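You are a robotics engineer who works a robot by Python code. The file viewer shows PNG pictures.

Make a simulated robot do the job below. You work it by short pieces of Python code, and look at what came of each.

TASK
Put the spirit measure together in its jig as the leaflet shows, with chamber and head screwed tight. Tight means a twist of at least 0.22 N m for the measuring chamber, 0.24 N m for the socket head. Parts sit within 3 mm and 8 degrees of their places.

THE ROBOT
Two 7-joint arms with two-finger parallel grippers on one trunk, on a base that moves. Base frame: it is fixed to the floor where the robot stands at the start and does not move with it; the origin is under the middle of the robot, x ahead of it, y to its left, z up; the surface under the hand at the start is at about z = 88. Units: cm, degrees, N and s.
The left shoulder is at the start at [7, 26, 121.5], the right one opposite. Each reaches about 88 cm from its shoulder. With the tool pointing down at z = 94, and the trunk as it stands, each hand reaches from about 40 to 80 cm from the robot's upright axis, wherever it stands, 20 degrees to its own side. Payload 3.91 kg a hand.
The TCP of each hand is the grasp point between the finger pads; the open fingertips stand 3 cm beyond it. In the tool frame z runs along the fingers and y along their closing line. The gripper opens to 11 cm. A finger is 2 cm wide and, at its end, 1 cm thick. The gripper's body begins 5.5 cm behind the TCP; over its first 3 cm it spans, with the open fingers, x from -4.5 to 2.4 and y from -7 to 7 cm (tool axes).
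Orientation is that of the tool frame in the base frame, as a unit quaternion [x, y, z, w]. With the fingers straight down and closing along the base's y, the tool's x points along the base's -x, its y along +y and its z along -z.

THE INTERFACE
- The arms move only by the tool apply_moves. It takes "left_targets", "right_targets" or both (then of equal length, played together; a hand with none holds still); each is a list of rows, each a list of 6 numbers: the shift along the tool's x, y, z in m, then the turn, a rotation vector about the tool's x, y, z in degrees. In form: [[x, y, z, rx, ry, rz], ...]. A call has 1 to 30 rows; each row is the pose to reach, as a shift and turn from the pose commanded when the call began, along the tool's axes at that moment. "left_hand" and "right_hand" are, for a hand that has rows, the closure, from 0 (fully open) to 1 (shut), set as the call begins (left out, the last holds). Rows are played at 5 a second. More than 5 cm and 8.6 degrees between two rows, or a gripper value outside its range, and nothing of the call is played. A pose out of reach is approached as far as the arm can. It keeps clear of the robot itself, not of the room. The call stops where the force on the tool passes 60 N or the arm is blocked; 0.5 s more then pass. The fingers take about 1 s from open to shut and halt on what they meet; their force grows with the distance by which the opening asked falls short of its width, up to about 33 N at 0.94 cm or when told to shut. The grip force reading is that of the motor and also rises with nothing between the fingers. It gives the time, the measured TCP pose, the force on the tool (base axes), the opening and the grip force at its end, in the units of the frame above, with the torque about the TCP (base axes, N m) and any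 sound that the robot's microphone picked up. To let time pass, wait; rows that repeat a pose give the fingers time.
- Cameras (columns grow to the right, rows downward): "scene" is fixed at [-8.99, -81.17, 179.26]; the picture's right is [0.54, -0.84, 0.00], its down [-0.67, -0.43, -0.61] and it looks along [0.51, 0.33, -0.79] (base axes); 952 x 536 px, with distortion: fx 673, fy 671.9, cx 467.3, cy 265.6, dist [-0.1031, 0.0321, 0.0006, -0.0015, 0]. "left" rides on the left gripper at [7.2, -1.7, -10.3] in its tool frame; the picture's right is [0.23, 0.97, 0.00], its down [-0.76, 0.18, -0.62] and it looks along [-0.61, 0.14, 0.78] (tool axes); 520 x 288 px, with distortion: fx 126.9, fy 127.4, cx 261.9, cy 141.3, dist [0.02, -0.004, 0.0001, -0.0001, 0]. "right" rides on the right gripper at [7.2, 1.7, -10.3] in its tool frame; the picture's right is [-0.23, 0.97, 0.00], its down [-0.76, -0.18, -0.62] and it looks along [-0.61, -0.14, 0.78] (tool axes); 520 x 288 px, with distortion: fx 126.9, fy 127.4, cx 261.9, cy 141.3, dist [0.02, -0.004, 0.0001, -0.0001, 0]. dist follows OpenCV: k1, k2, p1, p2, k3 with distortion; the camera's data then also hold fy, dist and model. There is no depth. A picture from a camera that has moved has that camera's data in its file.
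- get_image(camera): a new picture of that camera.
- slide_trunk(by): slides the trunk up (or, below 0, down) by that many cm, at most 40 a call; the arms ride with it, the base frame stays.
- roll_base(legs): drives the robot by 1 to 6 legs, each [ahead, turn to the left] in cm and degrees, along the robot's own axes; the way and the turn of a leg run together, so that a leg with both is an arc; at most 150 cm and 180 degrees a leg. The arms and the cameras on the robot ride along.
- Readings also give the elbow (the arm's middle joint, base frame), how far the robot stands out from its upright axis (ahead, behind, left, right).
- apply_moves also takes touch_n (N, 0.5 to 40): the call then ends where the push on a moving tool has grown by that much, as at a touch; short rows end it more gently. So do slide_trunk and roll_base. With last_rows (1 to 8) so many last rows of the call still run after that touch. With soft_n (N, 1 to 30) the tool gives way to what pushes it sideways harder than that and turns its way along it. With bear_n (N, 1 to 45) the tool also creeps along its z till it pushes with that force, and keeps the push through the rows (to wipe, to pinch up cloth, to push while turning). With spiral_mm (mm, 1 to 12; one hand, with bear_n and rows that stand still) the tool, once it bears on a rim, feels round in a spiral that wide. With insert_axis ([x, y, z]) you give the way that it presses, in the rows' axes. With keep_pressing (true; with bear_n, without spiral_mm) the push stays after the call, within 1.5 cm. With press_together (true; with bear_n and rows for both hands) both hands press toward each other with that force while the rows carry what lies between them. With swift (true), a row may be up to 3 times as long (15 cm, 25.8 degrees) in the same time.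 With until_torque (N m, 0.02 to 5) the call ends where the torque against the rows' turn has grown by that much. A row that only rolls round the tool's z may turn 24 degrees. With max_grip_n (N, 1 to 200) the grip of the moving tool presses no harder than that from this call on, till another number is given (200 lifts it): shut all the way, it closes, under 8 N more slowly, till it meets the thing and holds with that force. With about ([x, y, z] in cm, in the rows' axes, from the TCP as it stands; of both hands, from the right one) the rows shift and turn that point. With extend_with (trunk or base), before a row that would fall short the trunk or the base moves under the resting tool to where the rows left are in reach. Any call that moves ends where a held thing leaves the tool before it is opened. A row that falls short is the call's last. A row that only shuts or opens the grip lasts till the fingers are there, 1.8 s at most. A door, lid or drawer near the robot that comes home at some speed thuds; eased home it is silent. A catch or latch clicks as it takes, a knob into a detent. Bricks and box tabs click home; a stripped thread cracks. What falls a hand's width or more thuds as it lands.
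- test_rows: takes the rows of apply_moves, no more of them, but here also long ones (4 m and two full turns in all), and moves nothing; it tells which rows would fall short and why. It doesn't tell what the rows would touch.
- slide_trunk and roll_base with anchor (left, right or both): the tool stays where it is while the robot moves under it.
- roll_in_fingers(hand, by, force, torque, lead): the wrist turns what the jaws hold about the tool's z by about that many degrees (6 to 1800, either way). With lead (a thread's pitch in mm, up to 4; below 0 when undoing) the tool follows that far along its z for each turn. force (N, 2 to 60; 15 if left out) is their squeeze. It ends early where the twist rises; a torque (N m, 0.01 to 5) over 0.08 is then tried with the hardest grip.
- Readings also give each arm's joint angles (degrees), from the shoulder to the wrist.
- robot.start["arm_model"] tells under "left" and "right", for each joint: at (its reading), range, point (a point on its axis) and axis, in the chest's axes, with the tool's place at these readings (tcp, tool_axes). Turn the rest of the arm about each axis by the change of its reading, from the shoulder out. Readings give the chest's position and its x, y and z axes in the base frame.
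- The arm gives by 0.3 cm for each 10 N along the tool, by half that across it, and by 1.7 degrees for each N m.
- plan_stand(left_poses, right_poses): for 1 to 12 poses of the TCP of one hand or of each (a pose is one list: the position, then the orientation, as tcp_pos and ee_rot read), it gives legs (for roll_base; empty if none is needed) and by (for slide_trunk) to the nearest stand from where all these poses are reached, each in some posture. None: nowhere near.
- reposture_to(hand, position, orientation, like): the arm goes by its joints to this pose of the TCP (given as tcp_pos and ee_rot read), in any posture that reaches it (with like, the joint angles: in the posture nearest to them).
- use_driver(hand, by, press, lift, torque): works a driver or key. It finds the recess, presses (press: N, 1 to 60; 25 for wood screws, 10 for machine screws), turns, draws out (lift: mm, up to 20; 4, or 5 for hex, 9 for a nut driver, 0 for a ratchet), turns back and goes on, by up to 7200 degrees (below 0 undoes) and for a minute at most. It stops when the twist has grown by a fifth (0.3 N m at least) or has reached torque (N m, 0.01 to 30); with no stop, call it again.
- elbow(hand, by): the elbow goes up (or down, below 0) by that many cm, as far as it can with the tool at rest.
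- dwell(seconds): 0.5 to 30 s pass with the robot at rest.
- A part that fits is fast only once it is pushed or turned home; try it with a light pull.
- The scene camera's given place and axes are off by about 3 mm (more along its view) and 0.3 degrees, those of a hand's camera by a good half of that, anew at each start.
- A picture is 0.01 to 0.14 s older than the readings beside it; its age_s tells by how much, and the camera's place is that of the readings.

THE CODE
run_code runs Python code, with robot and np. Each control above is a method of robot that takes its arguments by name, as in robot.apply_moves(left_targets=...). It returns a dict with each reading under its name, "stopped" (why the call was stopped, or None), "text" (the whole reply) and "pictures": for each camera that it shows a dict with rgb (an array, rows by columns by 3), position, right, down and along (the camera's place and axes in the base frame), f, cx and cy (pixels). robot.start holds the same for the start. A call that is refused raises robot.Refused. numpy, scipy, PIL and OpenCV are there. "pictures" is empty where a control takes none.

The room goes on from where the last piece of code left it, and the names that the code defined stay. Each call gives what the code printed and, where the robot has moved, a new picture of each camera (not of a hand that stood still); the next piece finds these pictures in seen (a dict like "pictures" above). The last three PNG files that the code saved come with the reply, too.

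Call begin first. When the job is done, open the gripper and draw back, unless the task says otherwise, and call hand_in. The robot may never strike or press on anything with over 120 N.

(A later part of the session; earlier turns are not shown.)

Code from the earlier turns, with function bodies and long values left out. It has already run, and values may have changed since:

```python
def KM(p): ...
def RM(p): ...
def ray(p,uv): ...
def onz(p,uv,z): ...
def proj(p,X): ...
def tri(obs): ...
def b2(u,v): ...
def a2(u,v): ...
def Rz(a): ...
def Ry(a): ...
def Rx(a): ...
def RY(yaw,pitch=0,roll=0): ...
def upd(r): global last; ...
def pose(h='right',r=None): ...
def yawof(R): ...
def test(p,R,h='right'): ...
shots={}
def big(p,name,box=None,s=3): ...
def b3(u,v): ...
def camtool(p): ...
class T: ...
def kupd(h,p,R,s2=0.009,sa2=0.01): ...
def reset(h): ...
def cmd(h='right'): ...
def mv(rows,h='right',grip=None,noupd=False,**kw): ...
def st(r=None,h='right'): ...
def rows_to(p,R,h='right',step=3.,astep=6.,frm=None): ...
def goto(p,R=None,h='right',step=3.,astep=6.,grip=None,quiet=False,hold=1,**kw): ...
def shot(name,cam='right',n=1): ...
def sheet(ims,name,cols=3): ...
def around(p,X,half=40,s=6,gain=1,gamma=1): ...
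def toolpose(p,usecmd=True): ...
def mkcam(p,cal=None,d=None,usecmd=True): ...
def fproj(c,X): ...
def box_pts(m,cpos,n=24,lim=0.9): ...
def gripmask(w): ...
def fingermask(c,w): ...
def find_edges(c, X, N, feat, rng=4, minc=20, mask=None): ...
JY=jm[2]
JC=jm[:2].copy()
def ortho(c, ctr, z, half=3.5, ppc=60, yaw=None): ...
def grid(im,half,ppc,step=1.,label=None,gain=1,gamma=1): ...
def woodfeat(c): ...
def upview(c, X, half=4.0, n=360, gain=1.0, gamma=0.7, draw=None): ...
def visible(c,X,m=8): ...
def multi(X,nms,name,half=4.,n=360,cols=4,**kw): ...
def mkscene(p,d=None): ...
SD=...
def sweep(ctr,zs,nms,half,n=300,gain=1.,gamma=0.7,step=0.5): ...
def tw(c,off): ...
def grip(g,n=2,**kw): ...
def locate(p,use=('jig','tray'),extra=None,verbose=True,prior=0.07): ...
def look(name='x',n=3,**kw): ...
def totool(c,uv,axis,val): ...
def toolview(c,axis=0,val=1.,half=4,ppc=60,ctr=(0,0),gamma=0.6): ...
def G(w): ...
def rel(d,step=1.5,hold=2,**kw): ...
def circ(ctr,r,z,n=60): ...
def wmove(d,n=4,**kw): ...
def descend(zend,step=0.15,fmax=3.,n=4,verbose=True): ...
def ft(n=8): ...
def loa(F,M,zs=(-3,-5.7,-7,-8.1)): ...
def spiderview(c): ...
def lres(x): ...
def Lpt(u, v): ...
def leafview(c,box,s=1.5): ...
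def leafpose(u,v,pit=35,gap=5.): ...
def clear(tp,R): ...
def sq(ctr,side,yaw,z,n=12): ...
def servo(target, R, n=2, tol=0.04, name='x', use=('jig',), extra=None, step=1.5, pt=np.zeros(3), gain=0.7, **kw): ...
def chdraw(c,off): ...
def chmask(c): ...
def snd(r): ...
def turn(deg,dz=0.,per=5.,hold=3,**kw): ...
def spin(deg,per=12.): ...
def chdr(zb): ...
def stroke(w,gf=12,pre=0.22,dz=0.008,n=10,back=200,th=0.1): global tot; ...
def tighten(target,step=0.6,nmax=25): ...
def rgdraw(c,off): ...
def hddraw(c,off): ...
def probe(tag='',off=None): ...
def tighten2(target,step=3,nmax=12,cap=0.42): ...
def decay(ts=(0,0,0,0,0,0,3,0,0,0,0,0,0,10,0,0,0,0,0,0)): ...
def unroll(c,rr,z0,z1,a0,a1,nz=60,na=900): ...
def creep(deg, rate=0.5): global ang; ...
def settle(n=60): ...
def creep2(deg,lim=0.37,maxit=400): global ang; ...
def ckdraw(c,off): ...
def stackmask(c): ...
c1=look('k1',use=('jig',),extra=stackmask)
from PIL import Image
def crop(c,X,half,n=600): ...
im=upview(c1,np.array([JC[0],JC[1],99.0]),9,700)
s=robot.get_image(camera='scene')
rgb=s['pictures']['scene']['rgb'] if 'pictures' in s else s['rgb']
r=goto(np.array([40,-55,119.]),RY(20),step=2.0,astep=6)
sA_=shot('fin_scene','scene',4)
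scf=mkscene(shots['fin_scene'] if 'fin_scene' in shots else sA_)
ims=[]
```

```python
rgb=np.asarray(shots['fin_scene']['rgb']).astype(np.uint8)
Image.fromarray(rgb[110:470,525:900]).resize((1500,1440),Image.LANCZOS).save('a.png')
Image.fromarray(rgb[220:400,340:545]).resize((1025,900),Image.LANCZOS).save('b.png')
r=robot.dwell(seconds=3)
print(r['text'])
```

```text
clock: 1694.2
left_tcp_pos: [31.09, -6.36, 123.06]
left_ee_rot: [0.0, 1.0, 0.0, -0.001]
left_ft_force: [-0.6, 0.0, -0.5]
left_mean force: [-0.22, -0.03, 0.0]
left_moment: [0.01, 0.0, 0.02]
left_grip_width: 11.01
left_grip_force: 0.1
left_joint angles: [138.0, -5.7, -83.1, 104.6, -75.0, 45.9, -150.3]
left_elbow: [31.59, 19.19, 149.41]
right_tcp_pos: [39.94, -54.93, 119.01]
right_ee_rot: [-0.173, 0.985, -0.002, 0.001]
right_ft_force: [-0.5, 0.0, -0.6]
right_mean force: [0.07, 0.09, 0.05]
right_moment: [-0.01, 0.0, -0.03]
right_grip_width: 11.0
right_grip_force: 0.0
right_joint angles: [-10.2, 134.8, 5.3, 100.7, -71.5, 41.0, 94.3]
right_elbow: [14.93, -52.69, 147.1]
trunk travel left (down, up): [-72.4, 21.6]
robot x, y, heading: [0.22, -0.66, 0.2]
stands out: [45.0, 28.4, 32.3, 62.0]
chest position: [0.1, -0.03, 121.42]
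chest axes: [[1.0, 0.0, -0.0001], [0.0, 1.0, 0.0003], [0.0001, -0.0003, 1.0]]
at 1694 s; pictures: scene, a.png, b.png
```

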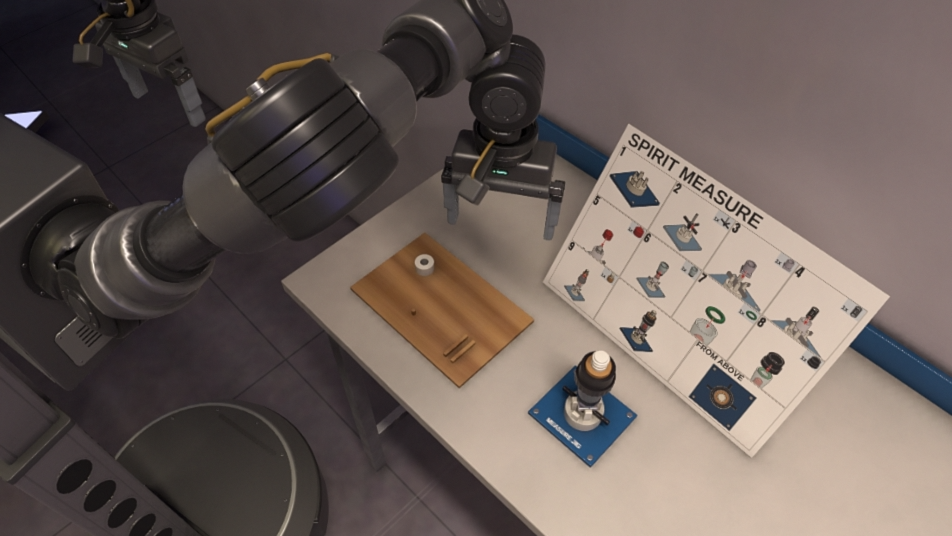

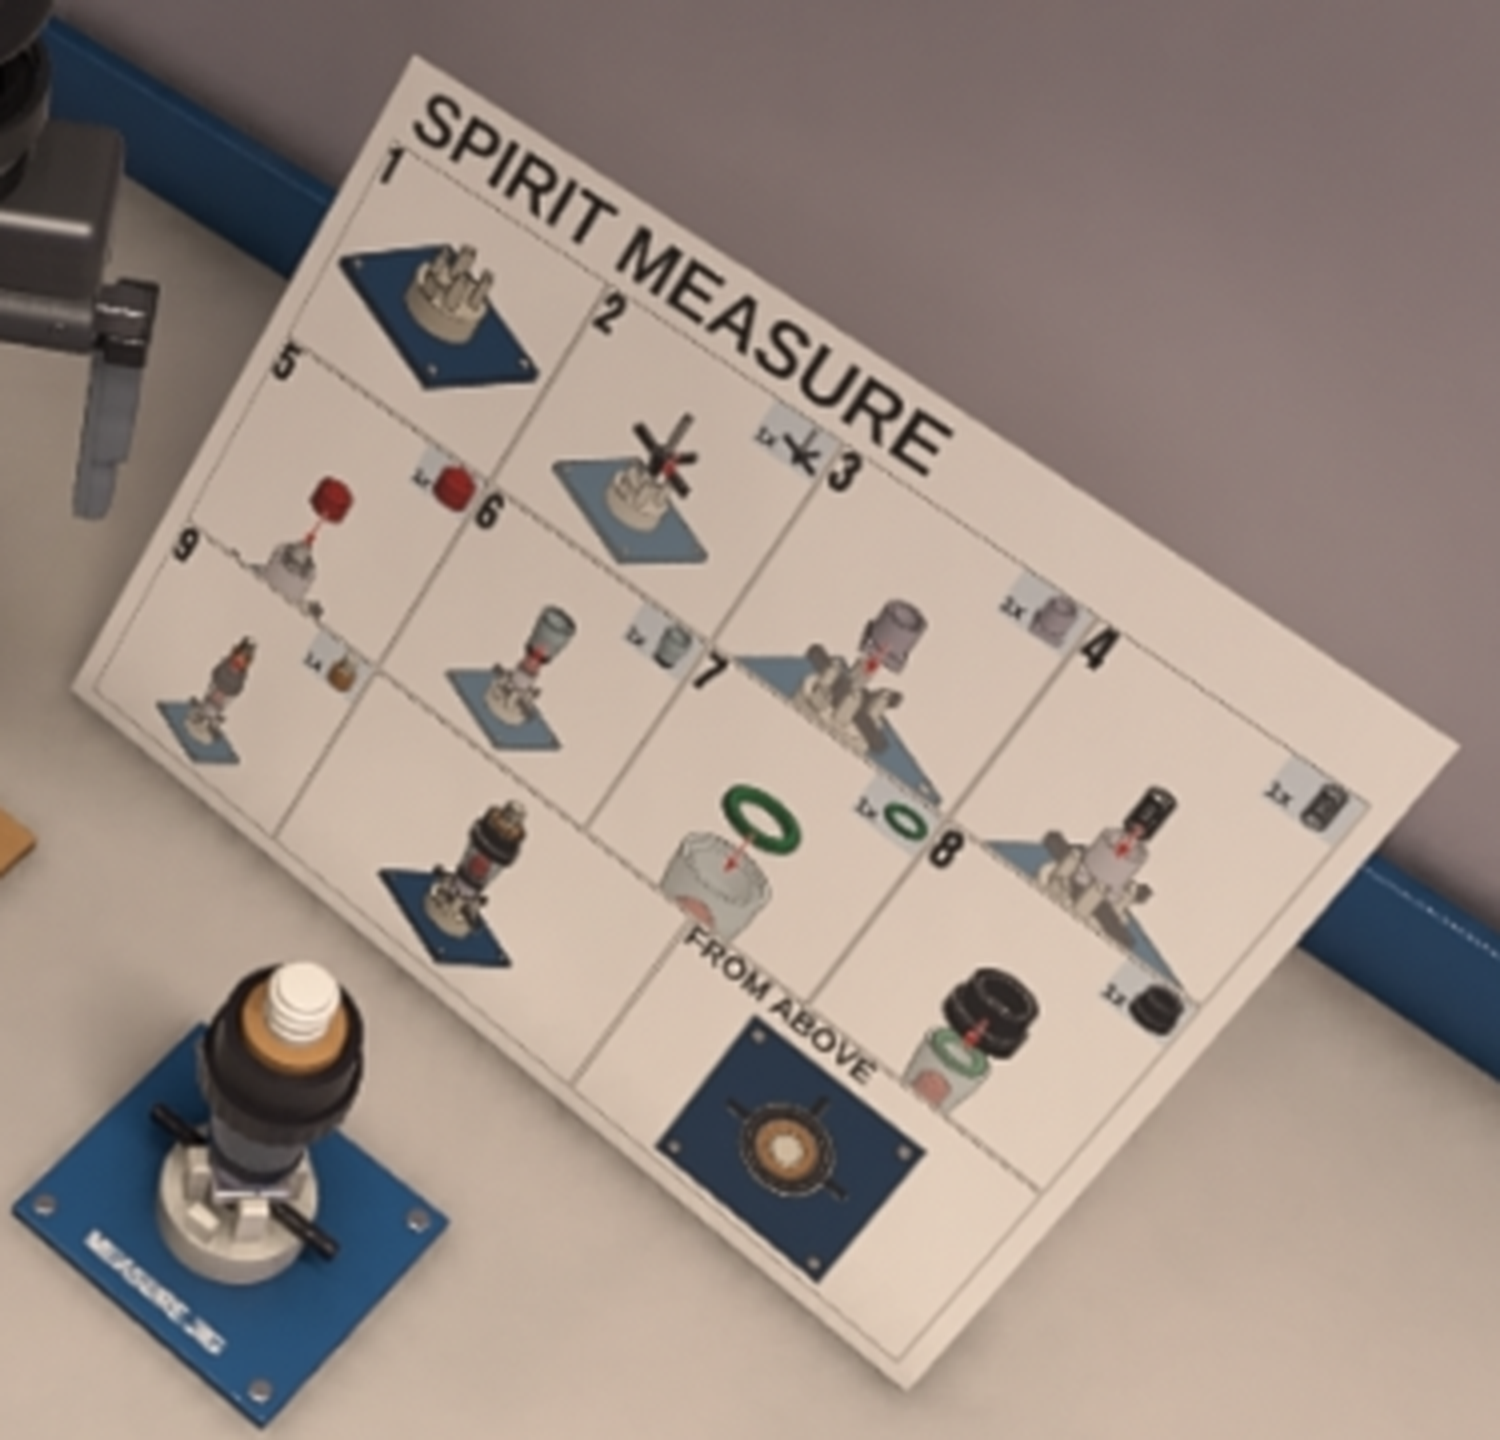

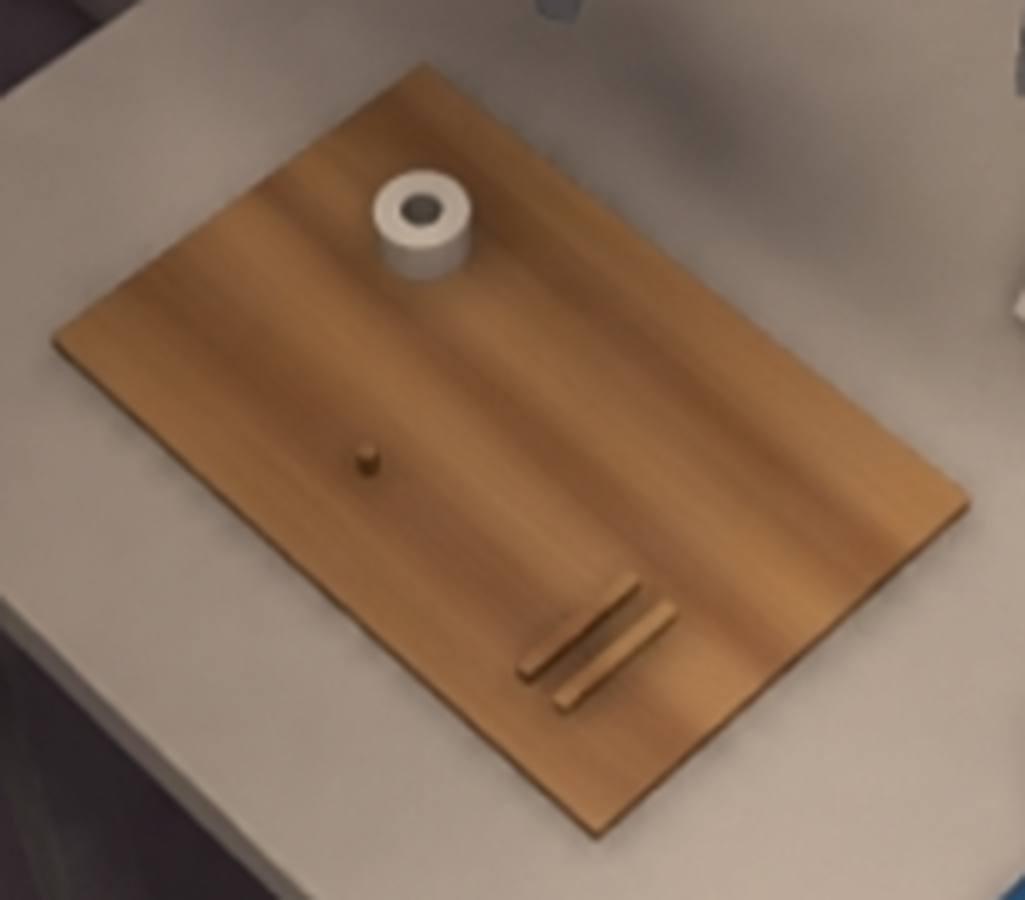

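Request:
hand_in()

```text
Handed in.
```

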